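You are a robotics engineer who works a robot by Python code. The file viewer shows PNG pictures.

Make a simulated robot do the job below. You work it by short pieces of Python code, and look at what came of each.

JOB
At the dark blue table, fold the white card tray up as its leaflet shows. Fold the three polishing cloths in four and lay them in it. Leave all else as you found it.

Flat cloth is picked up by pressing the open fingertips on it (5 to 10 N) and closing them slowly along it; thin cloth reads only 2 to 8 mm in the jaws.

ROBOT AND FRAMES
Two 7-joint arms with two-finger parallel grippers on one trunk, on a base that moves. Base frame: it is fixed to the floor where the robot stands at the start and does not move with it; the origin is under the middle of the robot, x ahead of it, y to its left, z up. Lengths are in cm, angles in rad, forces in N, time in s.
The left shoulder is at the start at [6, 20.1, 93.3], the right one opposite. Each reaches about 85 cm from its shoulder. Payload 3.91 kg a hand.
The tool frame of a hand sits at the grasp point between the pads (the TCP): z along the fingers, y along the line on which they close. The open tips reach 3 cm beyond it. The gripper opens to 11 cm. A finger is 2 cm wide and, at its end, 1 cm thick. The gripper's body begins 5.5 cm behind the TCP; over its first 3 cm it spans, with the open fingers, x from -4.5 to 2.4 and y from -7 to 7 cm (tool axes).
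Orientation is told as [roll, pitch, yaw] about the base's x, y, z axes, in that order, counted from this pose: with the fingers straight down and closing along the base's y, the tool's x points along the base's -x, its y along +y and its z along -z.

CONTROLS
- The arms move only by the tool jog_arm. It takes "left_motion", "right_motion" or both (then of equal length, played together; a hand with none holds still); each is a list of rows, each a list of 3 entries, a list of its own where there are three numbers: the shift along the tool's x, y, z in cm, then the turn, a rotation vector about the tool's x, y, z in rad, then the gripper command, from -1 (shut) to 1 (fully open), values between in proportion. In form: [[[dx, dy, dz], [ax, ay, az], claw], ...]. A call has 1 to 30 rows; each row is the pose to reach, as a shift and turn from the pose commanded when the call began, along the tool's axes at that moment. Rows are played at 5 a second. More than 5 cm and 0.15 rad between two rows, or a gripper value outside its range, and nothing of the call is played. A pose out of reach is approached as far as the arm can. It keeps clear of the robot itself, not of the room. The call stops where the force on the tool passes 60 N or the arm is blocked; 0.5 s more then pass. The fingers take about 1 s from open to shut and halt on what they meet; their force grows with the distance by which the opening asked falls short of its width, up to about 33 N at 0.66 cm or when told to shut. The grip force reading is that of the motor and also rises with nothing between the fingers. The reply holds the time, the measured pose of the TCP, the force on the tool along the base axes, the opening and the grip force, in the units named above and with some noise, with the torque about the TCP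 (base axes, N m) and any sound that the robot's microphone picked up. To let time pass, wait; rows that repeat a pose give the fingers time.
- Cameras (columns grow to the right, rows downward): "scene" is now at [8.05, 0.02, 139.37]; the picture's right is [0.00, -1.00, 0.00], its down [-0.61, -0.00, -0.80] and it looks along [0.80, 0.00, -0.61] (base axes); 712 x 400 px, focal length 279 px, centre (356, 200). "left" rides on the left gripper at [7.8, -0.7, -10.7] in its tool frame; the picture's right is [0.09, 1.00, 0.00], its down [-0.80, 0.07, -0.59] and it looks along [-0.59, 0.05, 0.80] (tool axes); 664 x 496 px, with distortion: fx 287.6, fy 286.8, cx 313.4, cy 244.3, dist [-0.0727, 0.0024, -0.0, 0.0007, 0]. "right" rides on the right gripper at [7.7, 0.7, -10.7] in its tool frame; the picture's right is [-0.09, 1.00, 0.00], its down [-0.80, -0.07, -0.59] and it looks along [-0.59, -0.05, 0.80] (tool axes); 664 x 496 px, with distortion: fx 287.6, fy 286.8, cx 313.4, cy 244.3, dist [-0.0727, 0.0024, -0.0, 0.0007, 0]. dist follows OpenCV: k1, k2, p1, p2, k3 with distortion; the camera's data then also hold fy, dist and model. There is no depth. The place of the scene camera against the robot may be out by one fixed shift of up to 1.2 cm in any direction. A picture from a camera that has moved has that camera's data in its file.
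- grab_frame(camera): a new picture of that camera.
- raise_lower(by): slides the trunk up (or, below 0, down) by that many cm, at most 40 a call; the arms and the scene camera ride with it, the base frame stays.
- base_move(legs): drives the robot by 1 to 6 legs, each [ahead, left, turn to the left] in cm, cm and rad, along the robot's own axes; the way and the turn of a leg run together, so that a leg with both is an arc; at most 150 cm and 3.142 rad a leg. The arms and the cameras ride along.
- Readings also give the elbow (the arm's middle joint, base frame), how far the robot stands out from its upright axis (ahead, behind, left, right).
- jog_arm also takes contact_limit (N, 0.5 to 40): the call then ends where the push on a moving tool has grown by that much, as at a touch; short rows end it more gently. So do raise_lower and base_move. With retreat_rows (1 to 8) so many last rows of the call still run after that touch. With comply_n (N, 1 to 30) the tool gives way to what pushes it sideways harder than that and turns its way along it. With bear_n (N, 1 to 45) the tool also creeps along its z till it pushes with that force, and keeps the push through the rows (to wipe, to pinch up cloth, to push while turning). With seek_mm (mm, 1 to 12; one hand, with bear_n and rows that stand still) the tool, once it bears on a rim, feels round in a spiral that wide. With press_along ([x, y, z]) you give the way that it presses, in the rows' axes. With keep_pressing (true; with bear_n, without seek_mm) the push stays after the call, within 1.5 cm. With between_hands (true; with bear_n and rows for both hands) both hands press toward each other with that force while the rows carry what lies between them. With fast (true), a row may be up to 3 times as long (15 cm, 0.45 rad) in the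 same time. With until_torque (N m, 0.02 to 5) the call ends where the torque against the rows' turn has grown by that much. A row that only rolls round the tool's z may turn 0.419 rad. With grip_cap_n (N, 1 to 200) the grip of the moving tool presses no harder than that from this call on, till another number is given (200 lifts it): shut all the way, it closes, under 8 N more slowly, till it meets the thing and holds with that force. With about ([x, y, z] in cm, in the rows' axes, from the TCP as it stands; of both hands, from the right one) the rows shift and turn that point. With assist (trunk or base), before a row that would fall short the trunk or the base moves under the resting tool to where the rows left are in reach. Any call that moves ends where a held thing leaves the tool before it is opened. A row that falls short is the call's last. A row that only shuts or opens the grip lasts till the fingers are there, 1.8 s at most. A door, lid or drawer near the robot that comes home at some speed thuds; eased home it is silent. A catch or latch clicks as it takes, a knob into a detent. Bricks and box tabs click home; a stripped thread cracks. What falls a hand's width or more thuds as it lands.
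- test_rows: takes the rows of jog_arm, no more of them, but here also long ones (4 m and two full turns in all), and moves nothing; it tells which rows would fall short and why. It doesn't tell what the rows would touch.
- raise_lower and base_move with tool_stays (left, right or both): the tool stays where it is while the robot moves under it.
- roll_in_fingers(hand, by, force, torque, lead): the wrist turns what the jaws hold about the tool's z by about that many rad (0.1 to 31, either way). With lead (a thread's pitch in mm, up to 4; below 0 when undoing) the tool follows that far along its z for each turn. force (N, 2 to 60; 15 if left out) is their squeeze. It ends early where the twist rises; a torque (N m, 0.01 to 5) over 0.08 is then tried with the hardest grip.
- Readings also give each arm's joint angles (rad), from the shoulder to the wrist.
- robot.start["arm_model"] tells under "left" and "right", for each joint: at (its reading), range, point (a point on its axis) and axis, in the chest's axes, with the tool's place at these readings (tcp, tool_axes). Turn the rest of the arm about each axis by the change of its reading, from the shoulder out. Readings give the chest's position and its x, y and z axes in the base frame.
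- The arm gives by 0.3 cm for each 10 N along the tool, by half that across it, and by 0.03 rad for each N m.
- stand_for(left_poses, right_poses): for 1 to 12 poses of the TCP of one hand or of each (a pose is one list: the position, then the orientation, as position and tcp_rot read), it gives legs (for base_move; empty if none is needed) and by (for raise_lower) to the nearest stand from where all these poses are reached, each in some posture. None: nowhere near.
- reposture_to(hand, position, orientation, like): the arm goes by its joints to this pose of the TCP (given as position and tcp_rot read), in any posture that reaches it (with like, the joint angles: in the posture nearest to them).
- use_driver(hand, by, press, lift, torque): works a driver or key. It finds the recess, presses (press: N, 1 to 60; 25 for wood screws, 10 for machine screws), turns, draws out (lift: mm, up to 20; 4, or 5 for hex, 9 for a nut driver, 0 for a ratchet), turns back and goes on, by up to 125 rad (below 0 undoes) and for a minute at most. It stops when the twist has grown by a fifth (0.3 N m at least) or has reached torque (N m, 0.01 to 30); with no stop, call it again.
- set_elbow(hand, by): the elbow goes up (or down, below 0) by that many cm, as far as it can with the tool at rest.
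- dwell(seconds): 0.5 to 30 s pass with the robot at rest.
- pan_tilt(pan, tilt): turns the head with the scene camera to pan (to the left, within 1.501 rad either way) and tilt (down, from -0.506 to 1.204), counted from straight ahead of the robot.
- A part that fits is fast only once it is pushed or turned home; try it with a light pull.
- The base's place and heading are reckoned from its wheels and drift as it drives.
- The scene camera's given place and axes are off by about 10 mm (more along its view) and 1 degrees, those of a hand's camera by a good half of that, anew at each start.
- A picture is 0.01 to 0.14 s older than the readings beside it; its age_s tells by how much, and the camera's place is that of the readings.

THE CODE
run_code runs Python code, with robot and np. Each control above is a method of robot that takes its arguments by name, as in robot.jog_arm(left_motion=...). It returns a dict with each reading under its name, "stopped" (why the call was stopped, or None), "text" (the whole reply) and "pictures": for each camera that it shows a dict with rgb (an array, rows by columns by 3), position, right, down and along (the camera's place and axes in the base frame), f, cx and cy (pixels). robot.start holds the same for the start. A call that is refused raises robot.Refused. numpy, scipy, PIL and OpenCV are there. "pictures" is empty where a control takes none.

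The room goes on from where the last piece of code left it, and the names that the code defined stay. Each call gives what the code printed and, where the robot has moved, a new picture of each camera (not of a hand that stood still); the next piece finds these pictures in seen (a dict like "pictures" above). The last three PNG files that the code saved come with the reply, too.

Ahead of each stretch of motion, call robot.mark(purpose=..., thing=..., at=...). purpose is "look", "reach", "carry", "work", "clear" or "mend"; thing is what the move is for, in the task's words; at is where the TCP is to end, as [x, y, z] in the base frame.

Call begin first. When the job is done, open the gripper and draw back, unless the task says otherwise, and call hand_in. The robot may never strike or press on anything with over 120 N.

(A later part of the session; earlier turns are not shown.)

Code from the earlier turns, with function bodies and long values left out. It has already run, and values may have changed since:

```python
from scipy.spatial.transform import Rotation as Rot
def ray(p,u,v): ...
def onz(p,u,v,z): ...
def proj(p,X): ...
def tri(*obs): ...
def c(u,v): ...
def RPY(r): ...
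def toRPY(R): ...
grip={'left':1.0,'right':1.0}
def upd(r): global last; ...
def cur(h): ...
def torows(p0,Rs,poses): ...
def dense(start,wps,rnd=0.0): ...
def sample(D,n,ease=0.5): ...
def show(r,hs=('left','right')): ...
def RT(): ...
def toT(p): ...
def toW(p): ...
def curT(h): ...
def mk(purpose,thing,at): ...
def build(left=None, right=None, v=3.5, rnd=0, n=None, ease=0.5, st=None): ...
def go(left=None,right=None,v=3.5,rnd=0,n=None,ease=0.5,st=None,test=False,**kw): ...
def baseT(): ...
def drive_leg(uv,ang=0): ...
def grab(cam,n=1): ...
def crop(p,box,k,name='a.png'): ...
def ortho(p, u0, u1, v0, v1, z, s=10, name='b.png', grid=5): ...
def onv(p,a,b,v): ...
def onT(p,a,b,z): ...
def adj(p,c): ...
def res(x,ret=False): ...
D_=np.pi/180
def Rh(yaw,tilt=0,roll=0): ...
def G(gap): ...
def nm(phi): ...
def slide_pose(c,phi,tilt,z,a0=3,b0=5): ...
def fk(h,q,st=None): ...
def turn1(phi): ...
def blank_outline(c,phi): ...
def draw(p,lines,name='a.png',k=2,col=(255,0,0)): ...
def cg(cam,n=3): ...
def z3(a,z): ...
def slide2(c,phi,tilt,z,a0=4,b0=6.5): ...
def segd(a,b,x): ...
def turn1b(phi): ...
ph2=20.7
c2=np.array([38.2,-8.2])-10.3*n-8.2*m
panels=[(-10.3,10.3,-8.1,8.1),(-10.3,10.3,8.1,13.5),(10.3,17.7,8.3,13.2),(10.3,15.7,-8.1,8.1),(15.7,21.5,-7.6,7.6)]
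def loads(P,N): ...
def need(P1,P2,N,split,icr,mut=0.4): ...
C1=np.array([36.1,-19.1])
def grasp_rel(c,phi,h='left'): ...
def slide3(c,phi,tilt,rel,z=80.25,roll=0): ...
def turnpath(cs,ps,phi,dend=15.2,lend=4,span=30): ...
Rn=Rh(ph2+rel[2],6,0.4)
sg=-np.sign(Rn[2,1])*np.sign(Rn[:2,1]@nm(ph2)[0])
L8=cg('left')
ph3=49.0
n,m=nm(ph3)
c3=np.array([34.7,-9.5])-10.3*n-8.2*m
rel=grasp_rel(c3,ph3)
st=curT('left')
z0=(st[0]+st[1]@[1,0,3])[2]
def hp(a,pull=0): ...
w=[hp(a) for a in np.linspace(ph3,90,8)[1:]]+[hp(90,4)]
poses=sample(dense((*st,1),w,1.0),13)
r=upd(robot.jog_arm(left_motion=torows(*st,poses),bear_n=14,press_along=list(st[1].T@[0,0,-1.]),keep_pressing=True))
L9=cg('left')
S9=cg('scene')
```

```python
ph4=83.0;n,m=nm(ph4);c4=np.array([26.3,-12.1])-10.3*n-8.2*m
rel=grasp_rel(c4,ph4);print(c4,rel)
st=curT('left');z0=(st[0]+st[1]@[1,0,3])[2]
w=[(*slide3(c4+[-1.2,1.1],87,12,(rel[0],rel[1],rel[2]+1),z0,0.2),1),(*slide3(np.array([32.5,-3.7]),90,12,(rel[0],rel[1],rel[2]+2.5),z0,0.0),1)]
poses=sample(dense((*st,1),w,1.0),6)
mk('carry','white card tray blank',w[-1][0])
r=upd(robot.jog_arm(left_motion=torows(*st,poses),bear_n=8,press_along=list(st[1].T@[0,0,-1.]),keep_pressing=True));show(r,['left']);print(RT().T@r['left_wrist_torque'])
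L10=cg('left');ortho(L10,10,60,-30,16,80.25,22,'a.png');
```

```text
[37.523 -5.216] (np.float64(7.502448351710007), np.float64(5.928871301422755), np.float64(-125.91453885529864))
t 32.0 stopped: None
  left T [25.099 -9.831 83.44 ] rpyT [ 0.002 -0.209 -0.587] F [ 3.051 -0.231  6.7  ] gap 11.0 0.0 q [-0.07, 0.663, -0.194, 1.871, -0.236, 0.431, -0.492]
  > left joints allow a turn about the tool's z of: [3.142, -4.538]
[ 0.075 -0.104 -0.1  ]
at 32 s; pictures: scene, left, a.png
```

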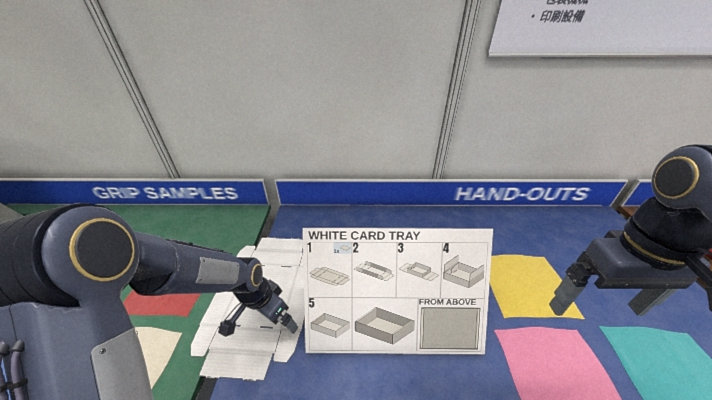

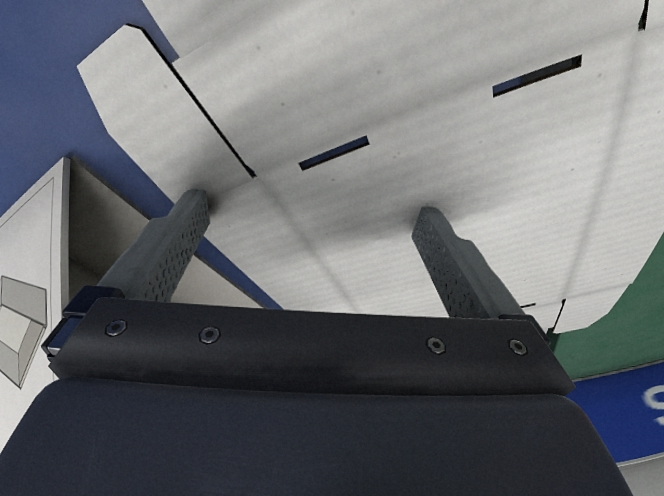

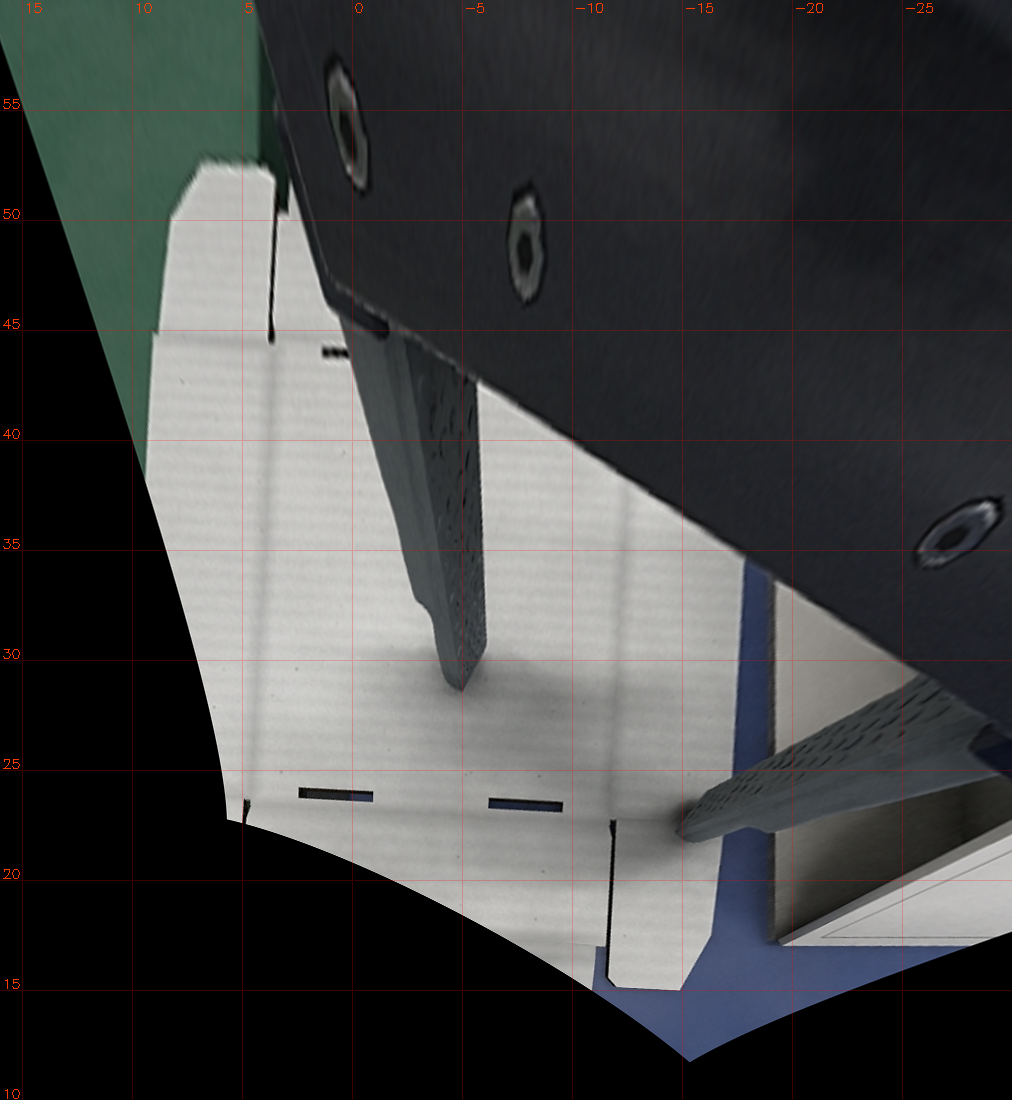

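```python
pc,Rc=curT('left')
w=[(pc+[0,0,1.2],Rc,1),(pc+[9,1.8,1.2],Rc,1),(pc+[9,1.8,0.1],Rc,1)]
poses=sample(dense((pc,Rc,1),w,0.6),7)
mk('reach','white card tray blank',w[-1][0])
r=upd(robot.jog_arm(left_motion=torows(pc,Rc,poses)));show(r,['left'])
pc,Rc=curT('left')
r=upd(robot.jog_arm(left_motion=[[[0,0,0],[0,0,0],1]]*3,bear_n=7,press_along=list(Rc.T@[0,0,-1.]),keep_pressing=True));show(r,['left']);print(RT().T@r['left_wrist_torque'])
b,a=baseT();print(b,a)
mk('carry','white card tray blank',pc+[-29,0.3,0])
r=upd(robot.base_move(legs=[drive_leg(b+[-29,0.3],a)]));show(r,['left']);print(baseT())
L11=cg('left');ortho(L11,-20,30,-30,16,80.25,22,'a.png');
S11=cg('scene');ortho(S11,-22,45,-40,22,80.25,16,'b.png');
```

```text
t 33.8 stopped: None
  left T [33.982 -7.998 83.44 ] rpyT [ 0.002 -0.204 -0.584] F [-0.809 -0.293  5.1  ] gap 11.0 0.0 q [0.012, 0.824, -0.133, 1.494, -0.199, 0.642, -0.565]
  > left joints allow a turn about the tool's z of: [2.967, -4.363]
t 34.7 stopped: None
  left T [33.992 -8.001 83.43 ] rpyT [ 0.002 -0.202 -0.585] F [-2.018 -0.162  6.3  ] gap 11.0 0.0 q [0.01, 0.826, -0.133, 1.492, -0.199, 0.644, -0.565]
  > left joints allow a turn about the tool's z of: [2.967, -4.363]
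[ 0.21  -0.028 -0.01 ]
[-22.699 -31.112] 0.008000000000000007
t 36.8 stopped: None
  left T [ 5.179 -8.023 83.43 ] rpyT [ 0.002 -0.201 -0.591] F [-2.908 -0.743  9.6  ] gap 10.98 0.0 q [0.01, 0.824, -0.134, 1.496, -0.201, 0.642, -0.564]
(array([-52.021, -30.836]), 0.0020000000000000018)
at 37 s; pictures: scene, right, left, a.png, b.png
```

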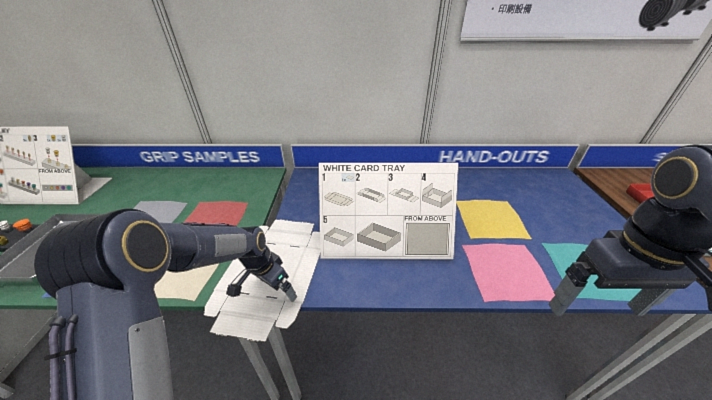

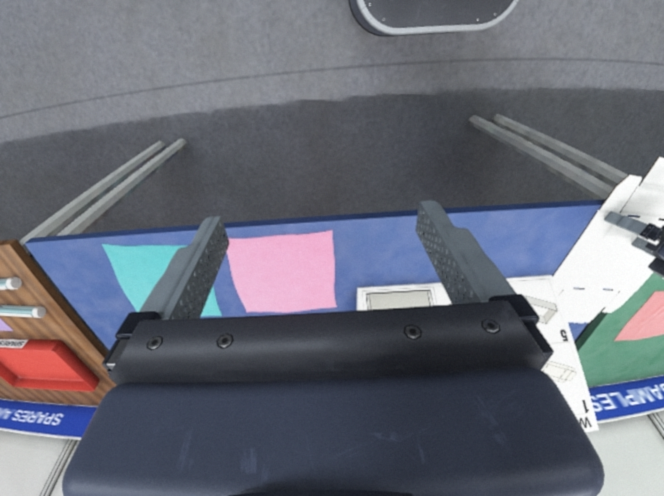

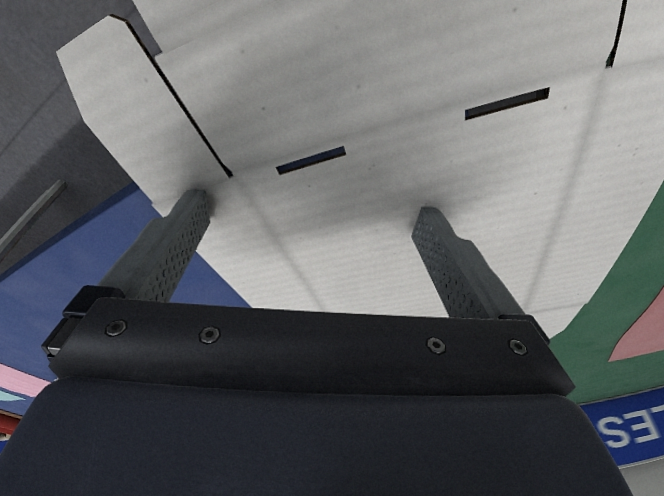

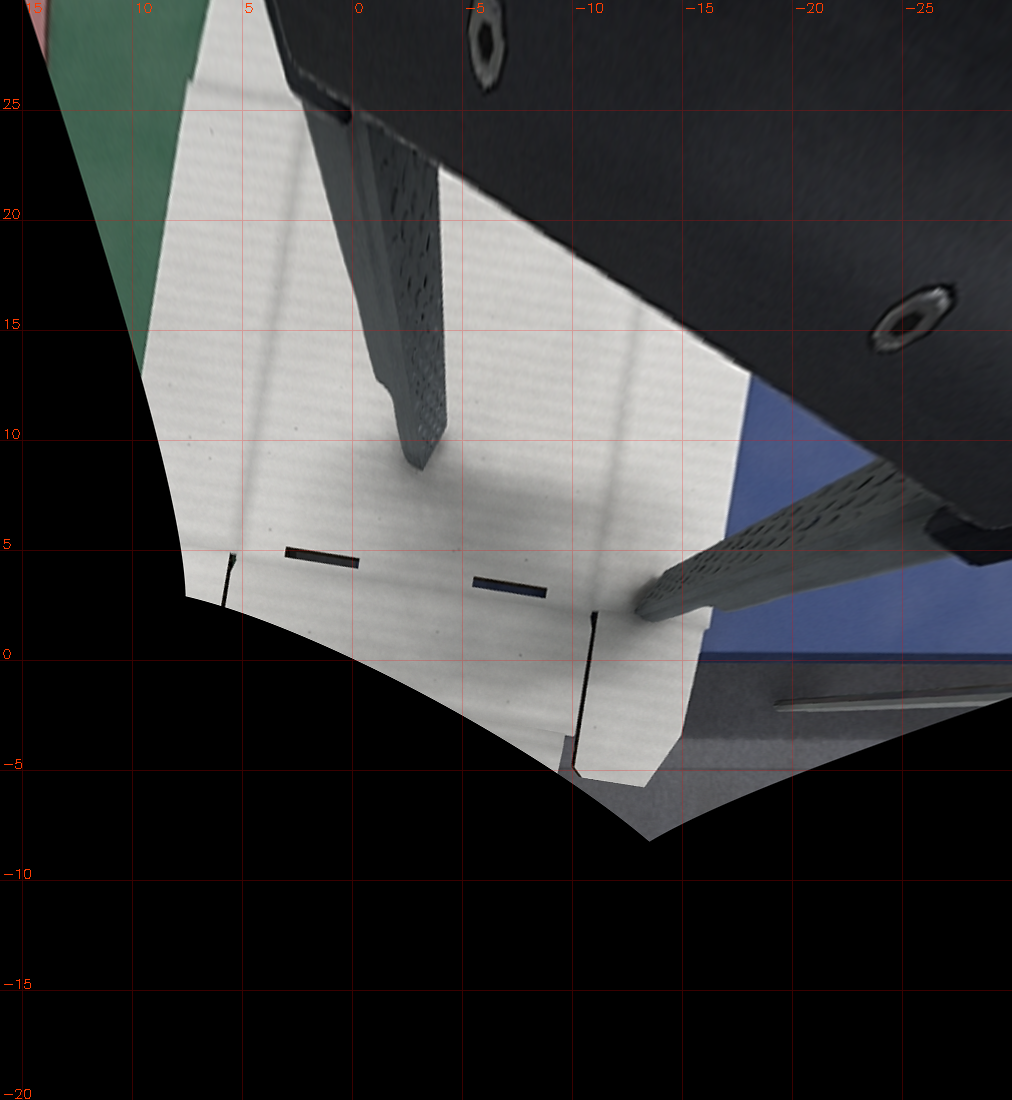

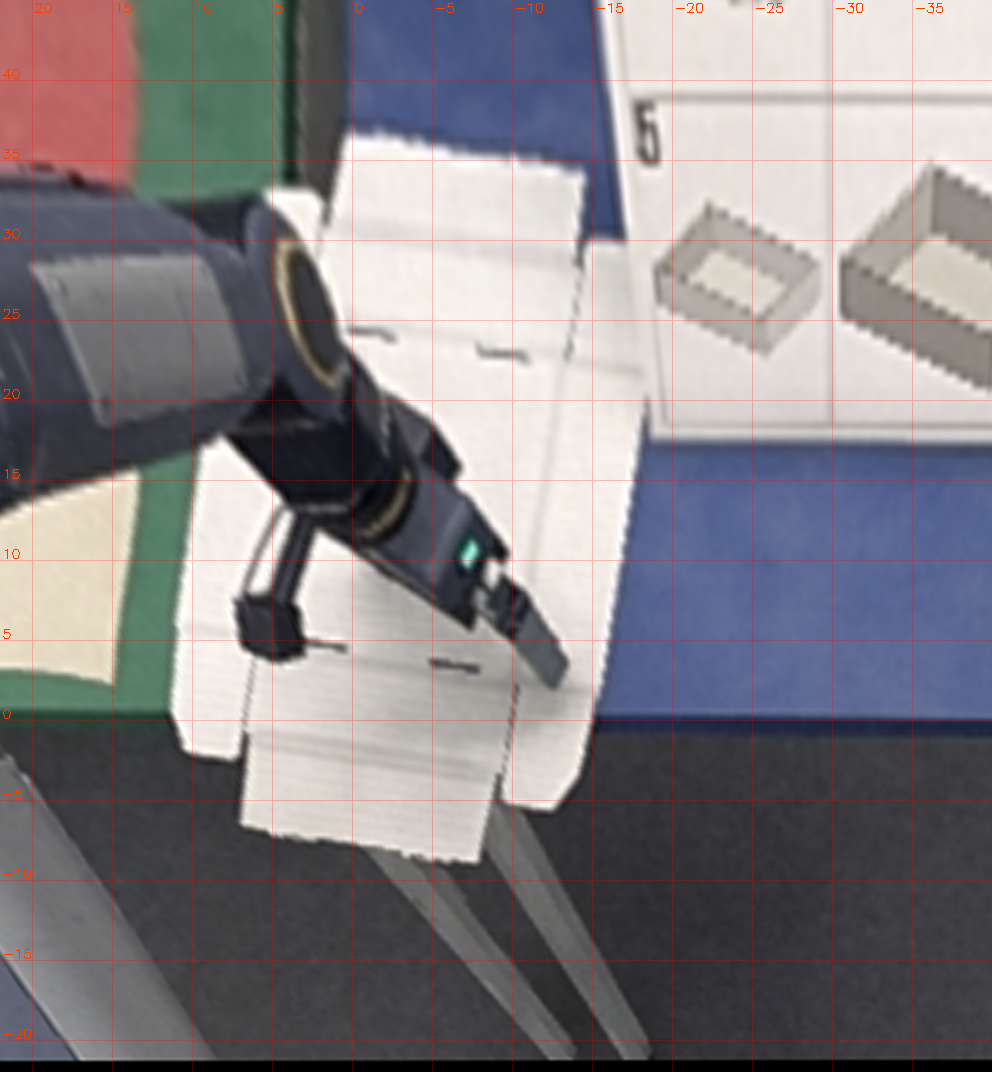

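```python
R11=cg('right');crop(R11,(500,140,664,400),5,'b.png')
pc,Rc=curT('left')
mk('mend','white card tray blank',pc+[9,1,1])
poses=[(pc+[0,0,1.2],Rc,1),(pc+[0,0,2.6],Rc,1),(pc+[0.3,0,3.2],Rc,1)]
r=upd(robot.jog_arm(left_motion=torows(pc,Rc,poses)));show(r,['left'])
L12=cg('left');ortho(L12,-10,40,-30,16,80.25,22,'a.png');
```

```text
t 38.1 stopped: None
  left T [ 5.504 -8.011 86.6  ] rpyT [ 0.002 -0.201 -0.589] F [ 0.112 -0.343 -0.2  ] gap 11.0 0.1 q [-0.012, 0.768, -0.131, 1.48, -0.199, 0.719, -0.559]
  > left joints allow a turn about the tool's z of: [2.967, -4.363]
at 38 s; pictures: scene, left, b.png, a.png
```

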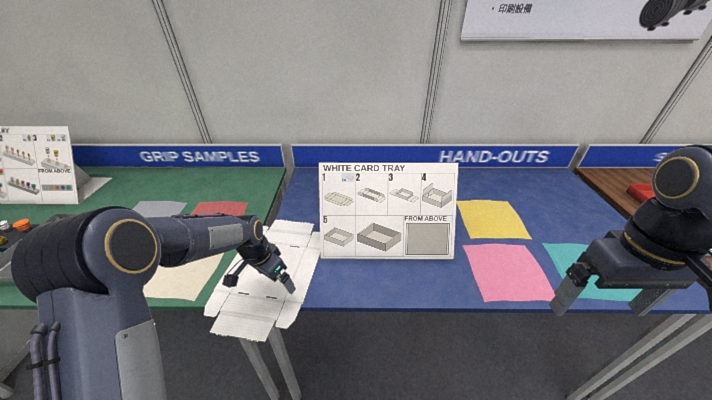

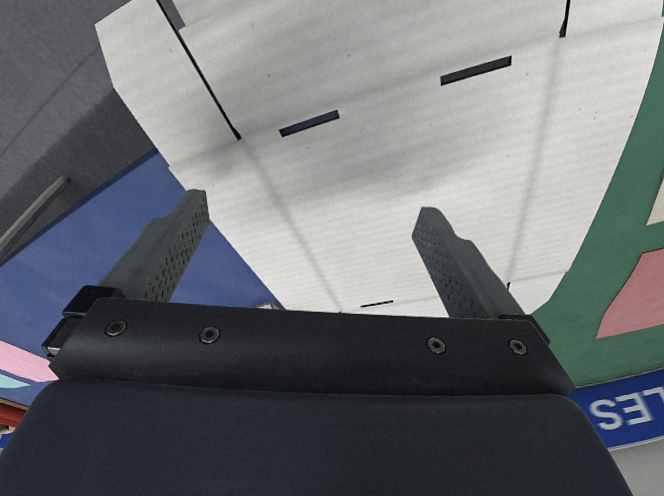

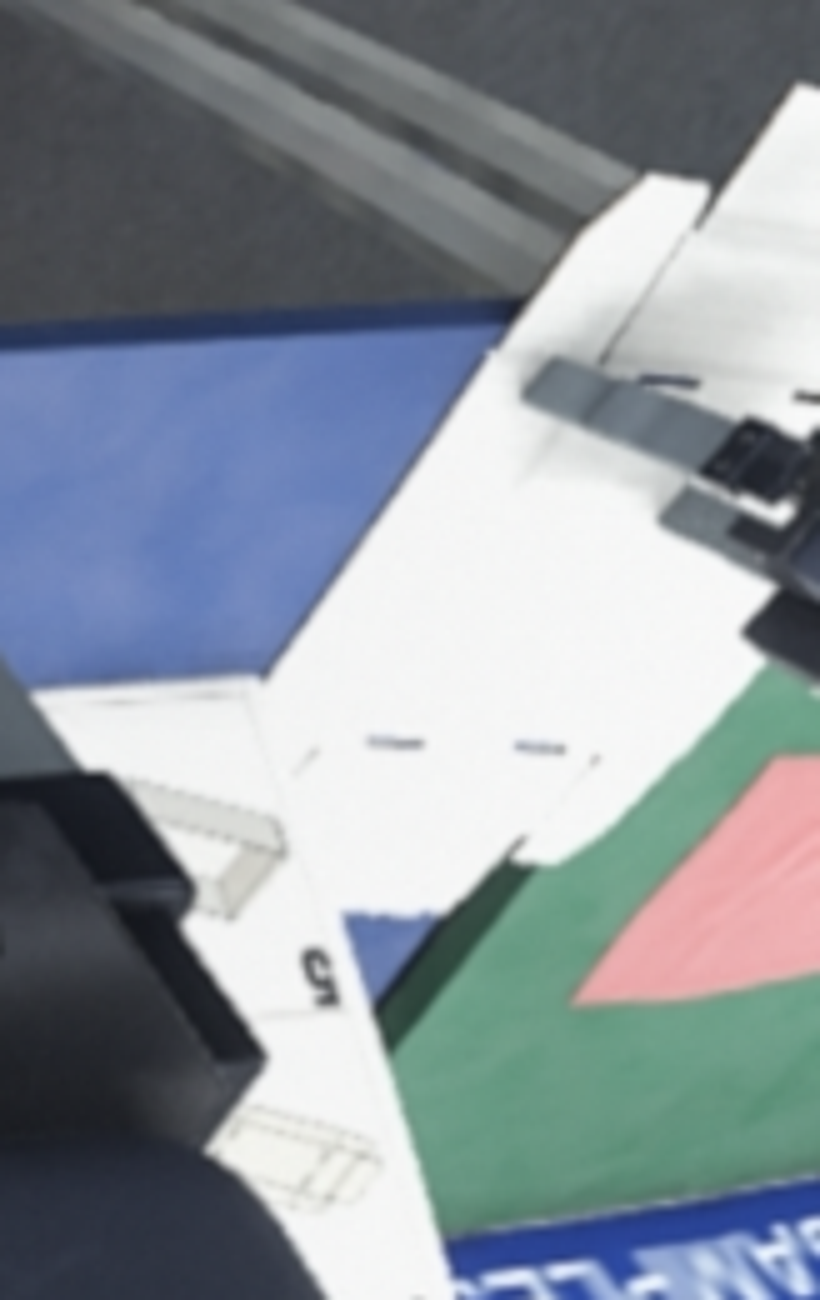

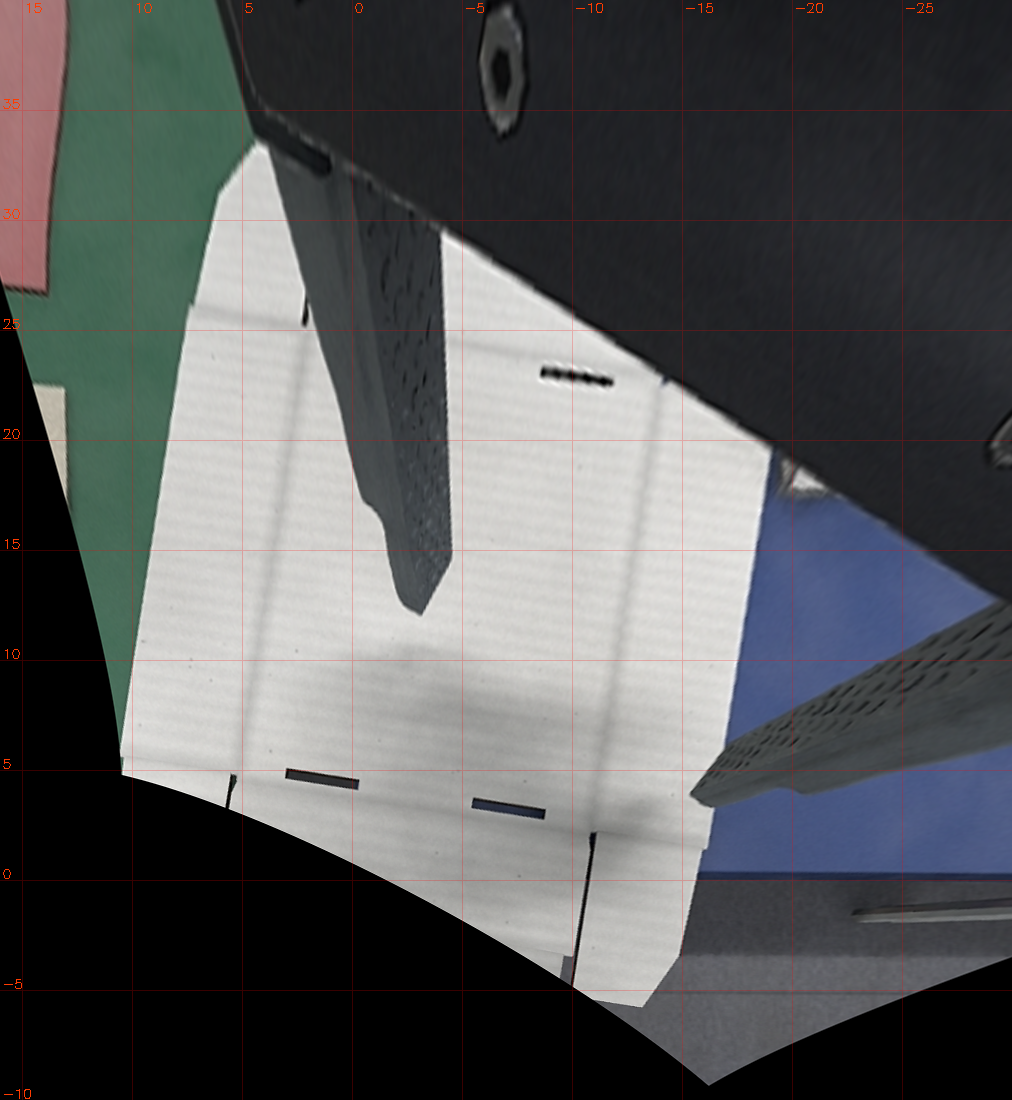

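```python
c5=np.array([13.6,-4.5]);ph5=81.0
rel=(-2.5,3.5,-115.0)
p,R=slide3(c5,ph5,12,rel,80.3,0)
mk('reach','white card tray blank',p)
r=go(left=[(p+[-1.5,0,2.6],R,1),(p+[0,0,0.25],R,1)],rnd=1,v=2.5)
st=curT('left')
w=[(*slide3(np.array([8.5,-3.9]),88,12,(rel[0],rel[1],rel[2]+2),80.25,0),1),(*slide3(np.array([3.6,-4.0]),92,12,(rel[0],rel[1],rel[2]+3),80.25,0),1)]
poses=[(p,R,1)]*2+sample(dense((p,R,1),w,1.0),9)
mk('carry','white card tray blank',w[-1][0])
r=upd(robot.jog_arm(left_motion=torows(*st,poses),bear_n=8,press_along=list(st[1].T@[0,0,-1.])));show(r,['left'])
L13=cg('left');ortho(L13,-20,30,-30,16,80.25,22,'a.png');
S13=cg('scene');ortho(S13,-22,45,-40,22,80.25,16,'b.png');
```

```text
t 39.7 stopped: None
  left T [15.736 -8.518 83.69 ] rpyT [-0.002 -0.208 -0.589] F [-0.069  0.123 -0.2  ] gap 11.0 0.1 q [0.033, 1.087, -0.089, 0.939, -0.168, 0.932, -0.602]
  > left joints allow a turn about the tool's z of: [2.618, -4.014]
t 42.3 stopped: None
  left T [ 6.771 -7.566 83.45 ] rpyT [ 0.003 -0.227 -0.362] F [ 3.833 -0.035  8.5  ] gap 11.0 0.2 q [-0.037, 0.845, -0.202, 1.47, -0.168, 0.602, -0.354]
  > left joints allow a turn about the tool's z of: [3.142, -4.189]
at 42 s; pictures: scene, left, a.png, b.png
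```

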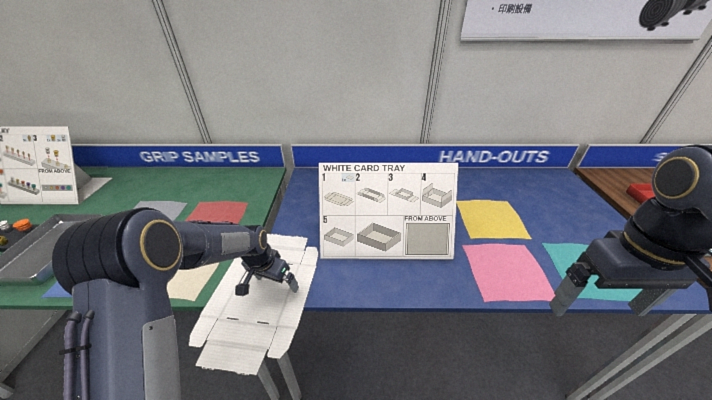

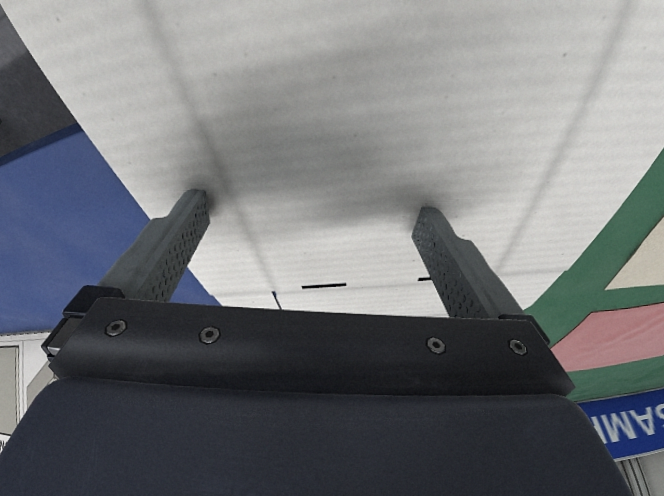

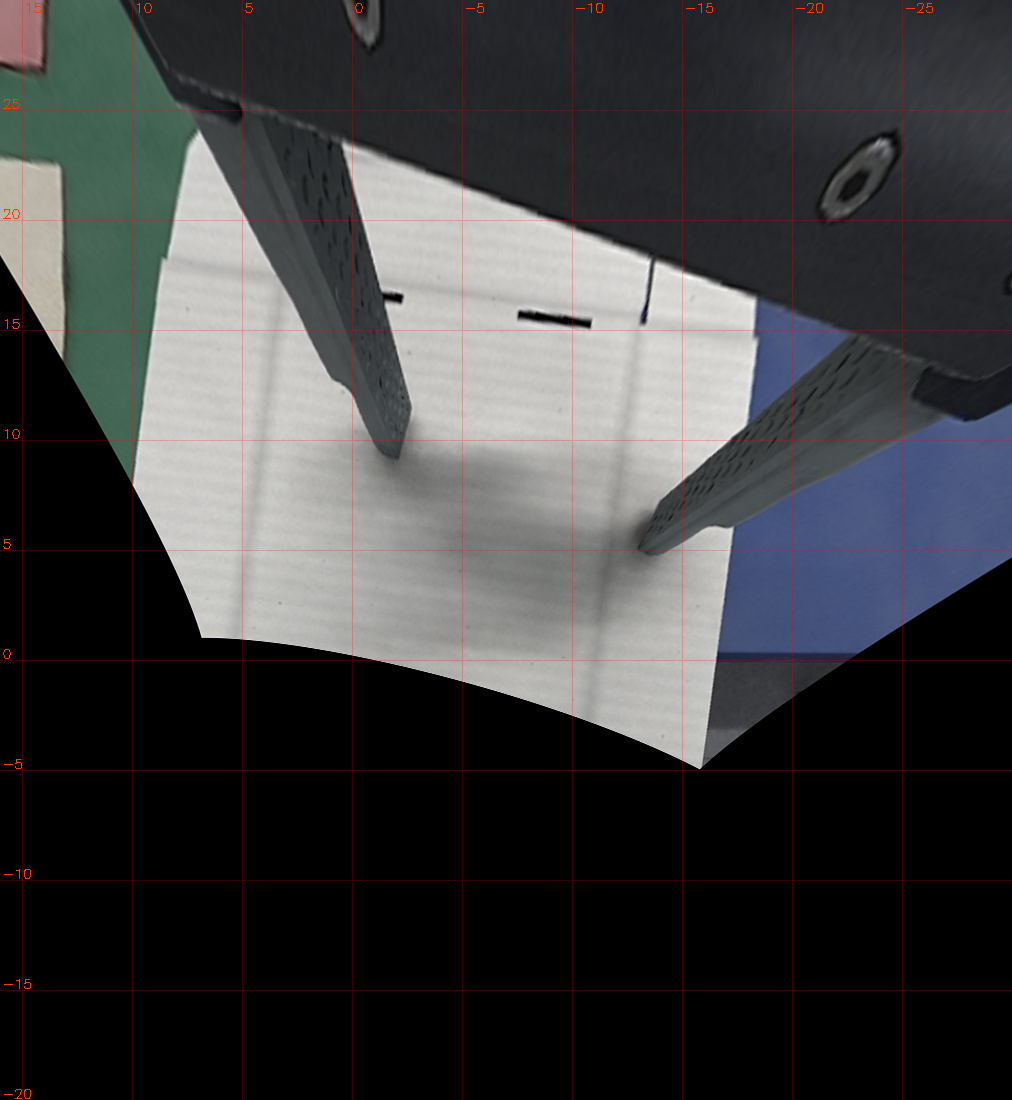

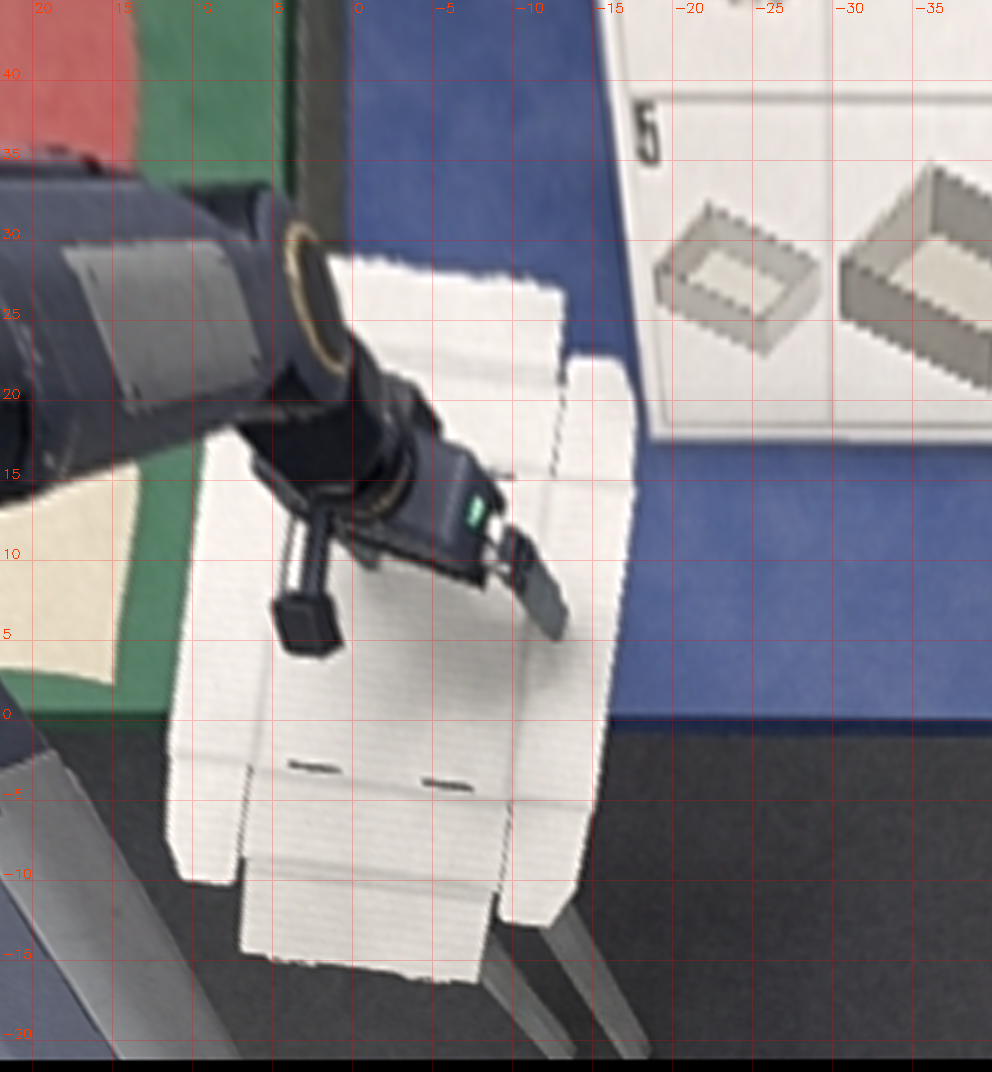

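```python
ph6=82.7;n,m=nm(ph6);J=np.array([-5.15,-10.55]);c6=J-10.3*n-8.2*m;print(c6)
ZC=80.17
Rp=Rh(ph6-90-15,0,90);d=Rp[:,2]
tip=np.r_[J-2.8*n+1.7*m,ZC];pp=tip-3*d;print(d,tip,pp)
pl,Rl=curT('left');pr,Rr=curT('right')
wl=[(pl+[0,0,5],Rl,1),([-14,10,99],Rh(-60,28),G(4))]
wr=[([-14,-42,96],Rh(-12,0,50),G(6)),(pp-9*d+[0,0,0.5],Rp,G(3.5)),(pp-6*d,Rp,G(3.5))]
go(left=wl,right=wr,rnd=3,test=True)
mk('reach','right long wall of the card tray',wr[-1][0])
r=go(left=wl,right=wr,rnd=3)
print(toT(r['right_elbow']))
R14=cg('right');L14=cg('left')
draw(R14,[z3(blank_outline(c6,ph6),ZC)],'a.png');draw(L14,[z3(blank_outline(c6,ph6),ZC)],'b.png');
```

```text
[ 6.108 -3.725]
[ 0.379  0.925 -0.   ] [ -2.589 -12.592  80.17 ] [ -3.727 -15.368  80.17 ]
every row is in reach
t 46.8 stopped: None
  left T [-14.114   9.861  98.92 ] rpyT [-0.011 -0.482 -1.034] F [ 0.358 -0.204 -0.1  ] gap 3.99 0.1 q [0.747, 0.162, 0.061, 1.749, 0.218, 1.108, -1.854]
  right T [ -5.973 -20.924  80.18 ] rpyT [ 1.569 -0.002 -0.388] F [ 0.751  0.828 -0.1  ] gap 3.61 0.2 q [0.133, 1.422, 0.222, 1.787, 1.951, 1.065, -1.861]
  > left joints allow a turn about the tool's z of: [1.222, -4.887]
  > right joints allow a turn about the tool's z of: [5.061, -1.92]
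[-12.514 -56.934 106.4  ]
at 47 s; pictures: scene, right, left, a.png, b.png
```

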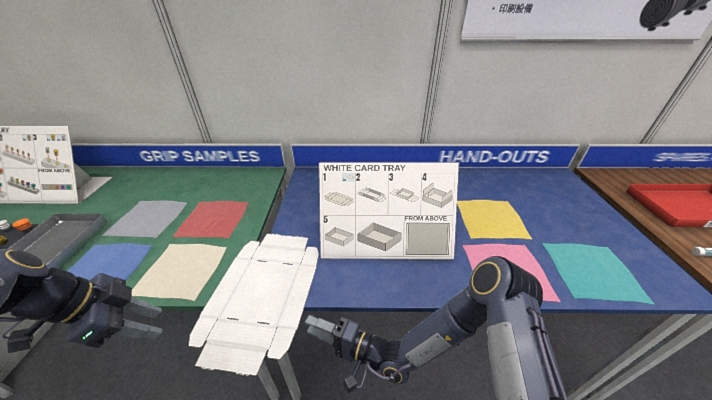

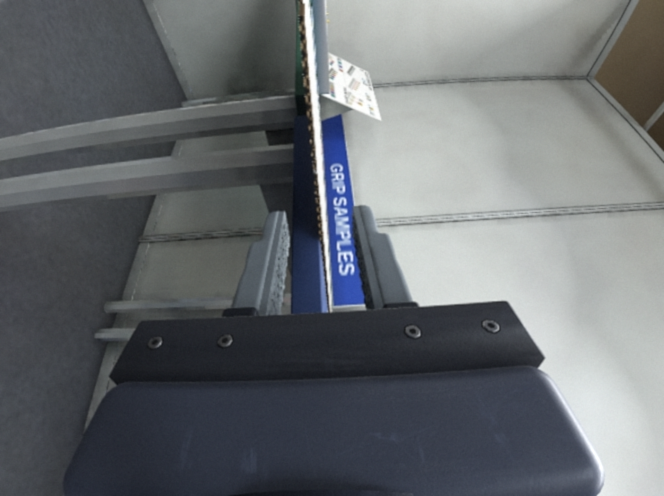

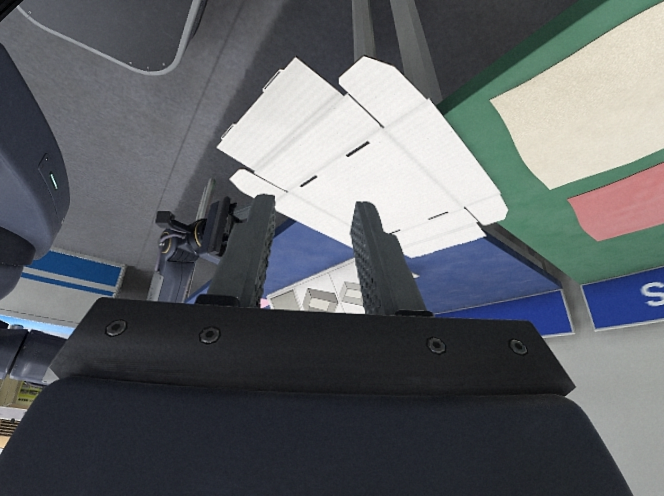

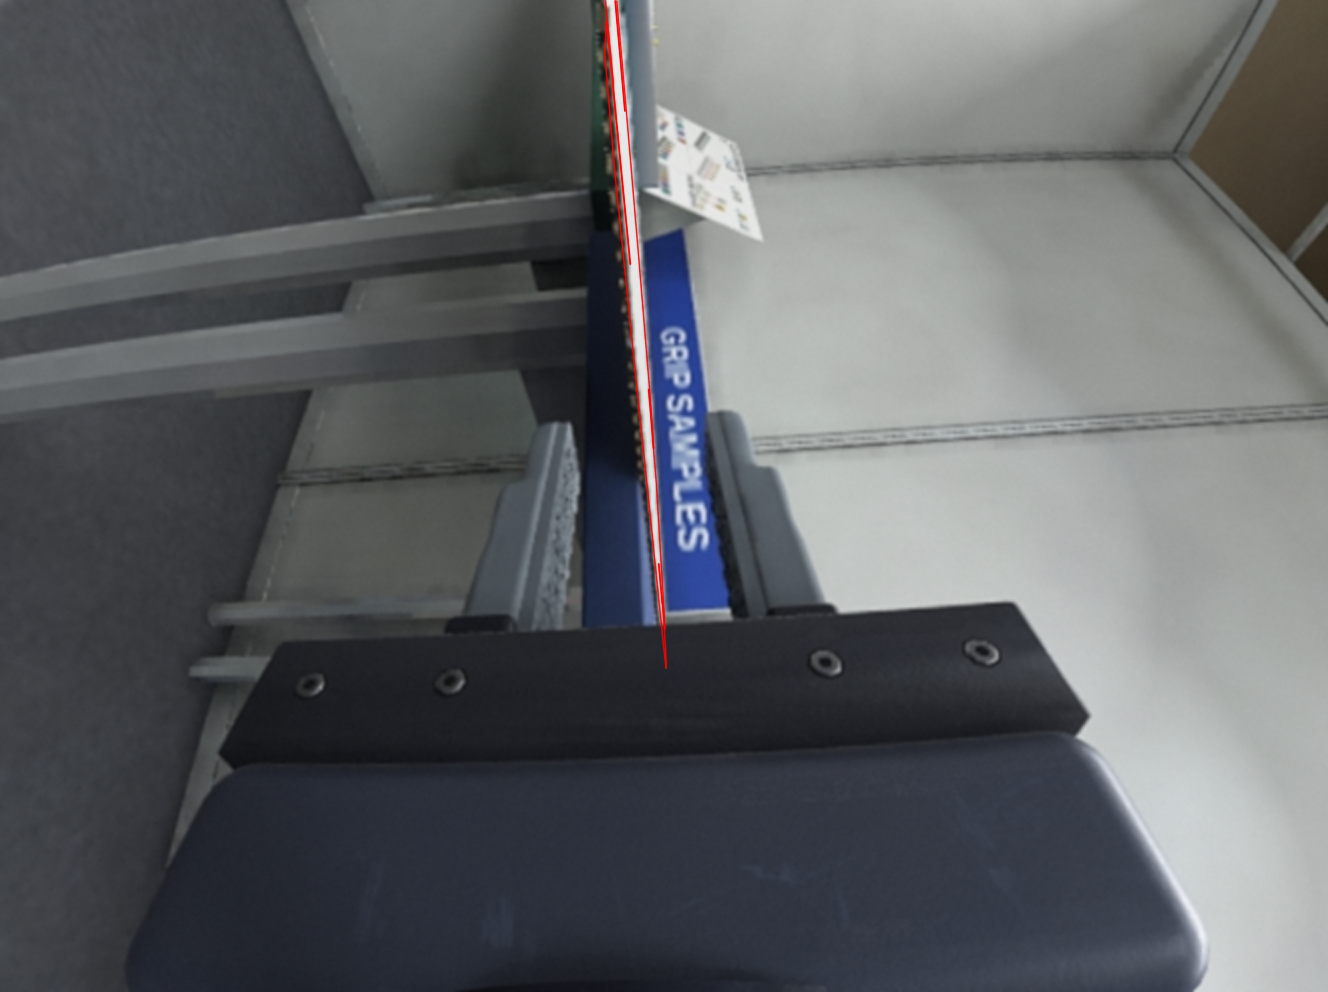

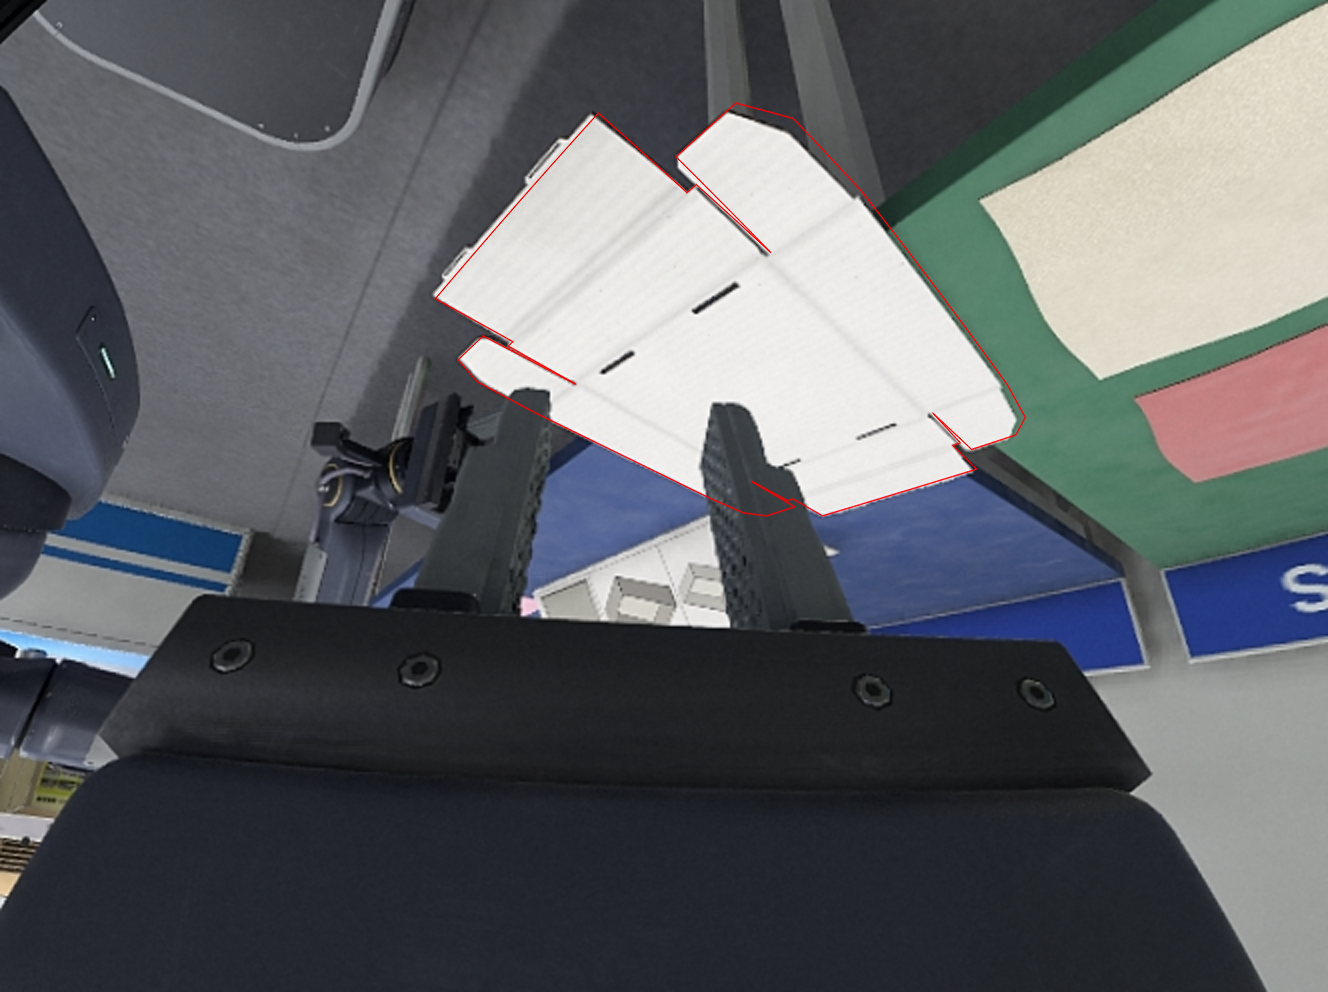

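```python
def about(p,R,o,k,ang):
    Q=Rot.from_rotvec(np.array(k,float)/np.linalg.norm(k)*ang*D_).as_matrix()
    return o+Q@(np.array(p)-o),Q@R
mk('reach','right long wall of the card tray',pp)
st=curT('right')
poses=sample(dense((*st,G(3.5)),[(pp,Rp,G(2.2))]),4)+[(pp,Rp,-1)]
r=upd(robot.jog_arm(right_motion=torows(*st,poses)));grip['right']=-1;show(r,['right']);print(r['right_wrist_torque'])
o=np.r_[J,ZC];k=np.r_[n,0]
w=[(*about(pp,Rp,o,k,a),-1) for a in range(5,91,5)]
w=[(p+[0,0,0.12*min(1,i/6)],R,g) for i,(p,R,g) in enumerate(w)]
go(right=w,test=True)
mk('work','right long wall of the card tray',w[-1][0])
r=go(right=w,v=3.2,contact_limit=15);print(RT().T@r['right_wrist_torque'])
```

```text
t 48.7 stopped: None
  right T [ -3.696 -15.425  80.2  ] rpyT [ 1.574  0.003 -0.388] F [0.751 0.828 0.1  ] gap 0.21 33.2 q [0.033, 1.494, 0.284, 1.642, 2.026, 0.99, -1.829]
  > right joints allow a turn about the tool's z of: [5.061, -1.92]
[-0.06, 0.04, -0.01]
every row is in reach
t 52.8 stopped: None
  right T [ -3.177 -10.752  85.09 ] rpyT [ 0.    -0.265 -0.133] F [0.247 0.139 2.7  ] gap 0.21 33.0 q [-0.747, 1.271, 0.12, 1.115, 2.429, -0.976, -1.791]
  > right joints allow a turn about the tool's z of: [4.887, -1.396]
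[ 0.228 -0.002 -0.04 ]
at 53 s; pictures: scene, right
```

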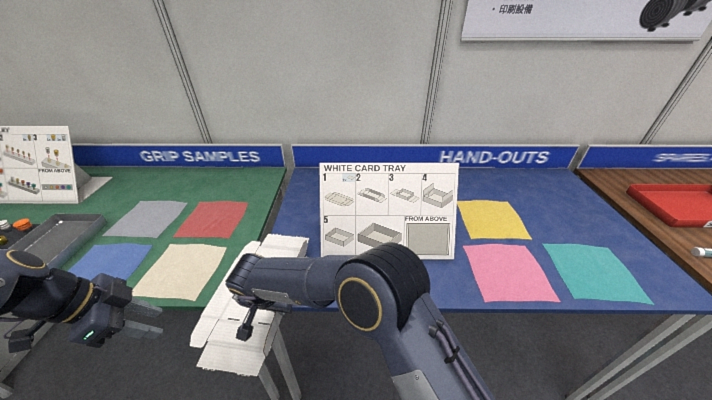

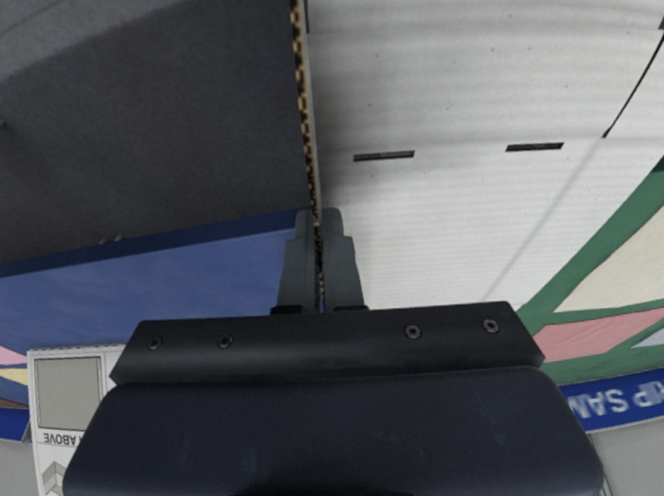

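```python
def wallpose(a): 
    p,R=about(pp,Rp,o,k,a);return p+[0,0,0.12],R
w=[(*wallpose(a),-1) for a in range(95,121,5)]
go(right=w,test=True)
mk('work','right long wall of the card tray',w[-1][0])
r=go(right=w,v=3.2,contact_limit=15);print(RT().T@r['right_wrist_torque'])
w=[(*wallpose(a),-1) for a in (115,110,105,100)]
r=go(right=w,v=3.2);print(RT().T@r['right_wrist_torque'])
L15=cg('left');crop(L15,(150,20,560,300),3.5,'a.png')
```

```text
every row is in reach
t 54.4 stopped: None
  right T [-2.882 -8.55  84.51 ] rpyT [-0.51  -0.234 -0.001] F [1.028 0.335 4.4  ] gap 0.21 33.2 q [-0.899, 1.848, 0.042, 0.045, 2.403, -1.81, -2.185]
  > right joints allow a turn about the tool's z of: [5.061, -0.698]
[ 0.016 -0.129 -0.05 ]
t 55.6 stopped: None
  right T [ -2.954 -10.066  84.98 ] rpyT [-0.181 -0.267 -0.074] F [ 1.51  0.2  10.5 ] gap 0.21 32.8 q [-0.808, 1.391, 0.093, 0.895, 2.447, -1.215, -1.88]
  > right joints allow a turn about the tool's z of: [5.061, -1.222]
[ 0.058 -0.276  0.04 ]
at 56 s; pictures: scene, right, a.png
```

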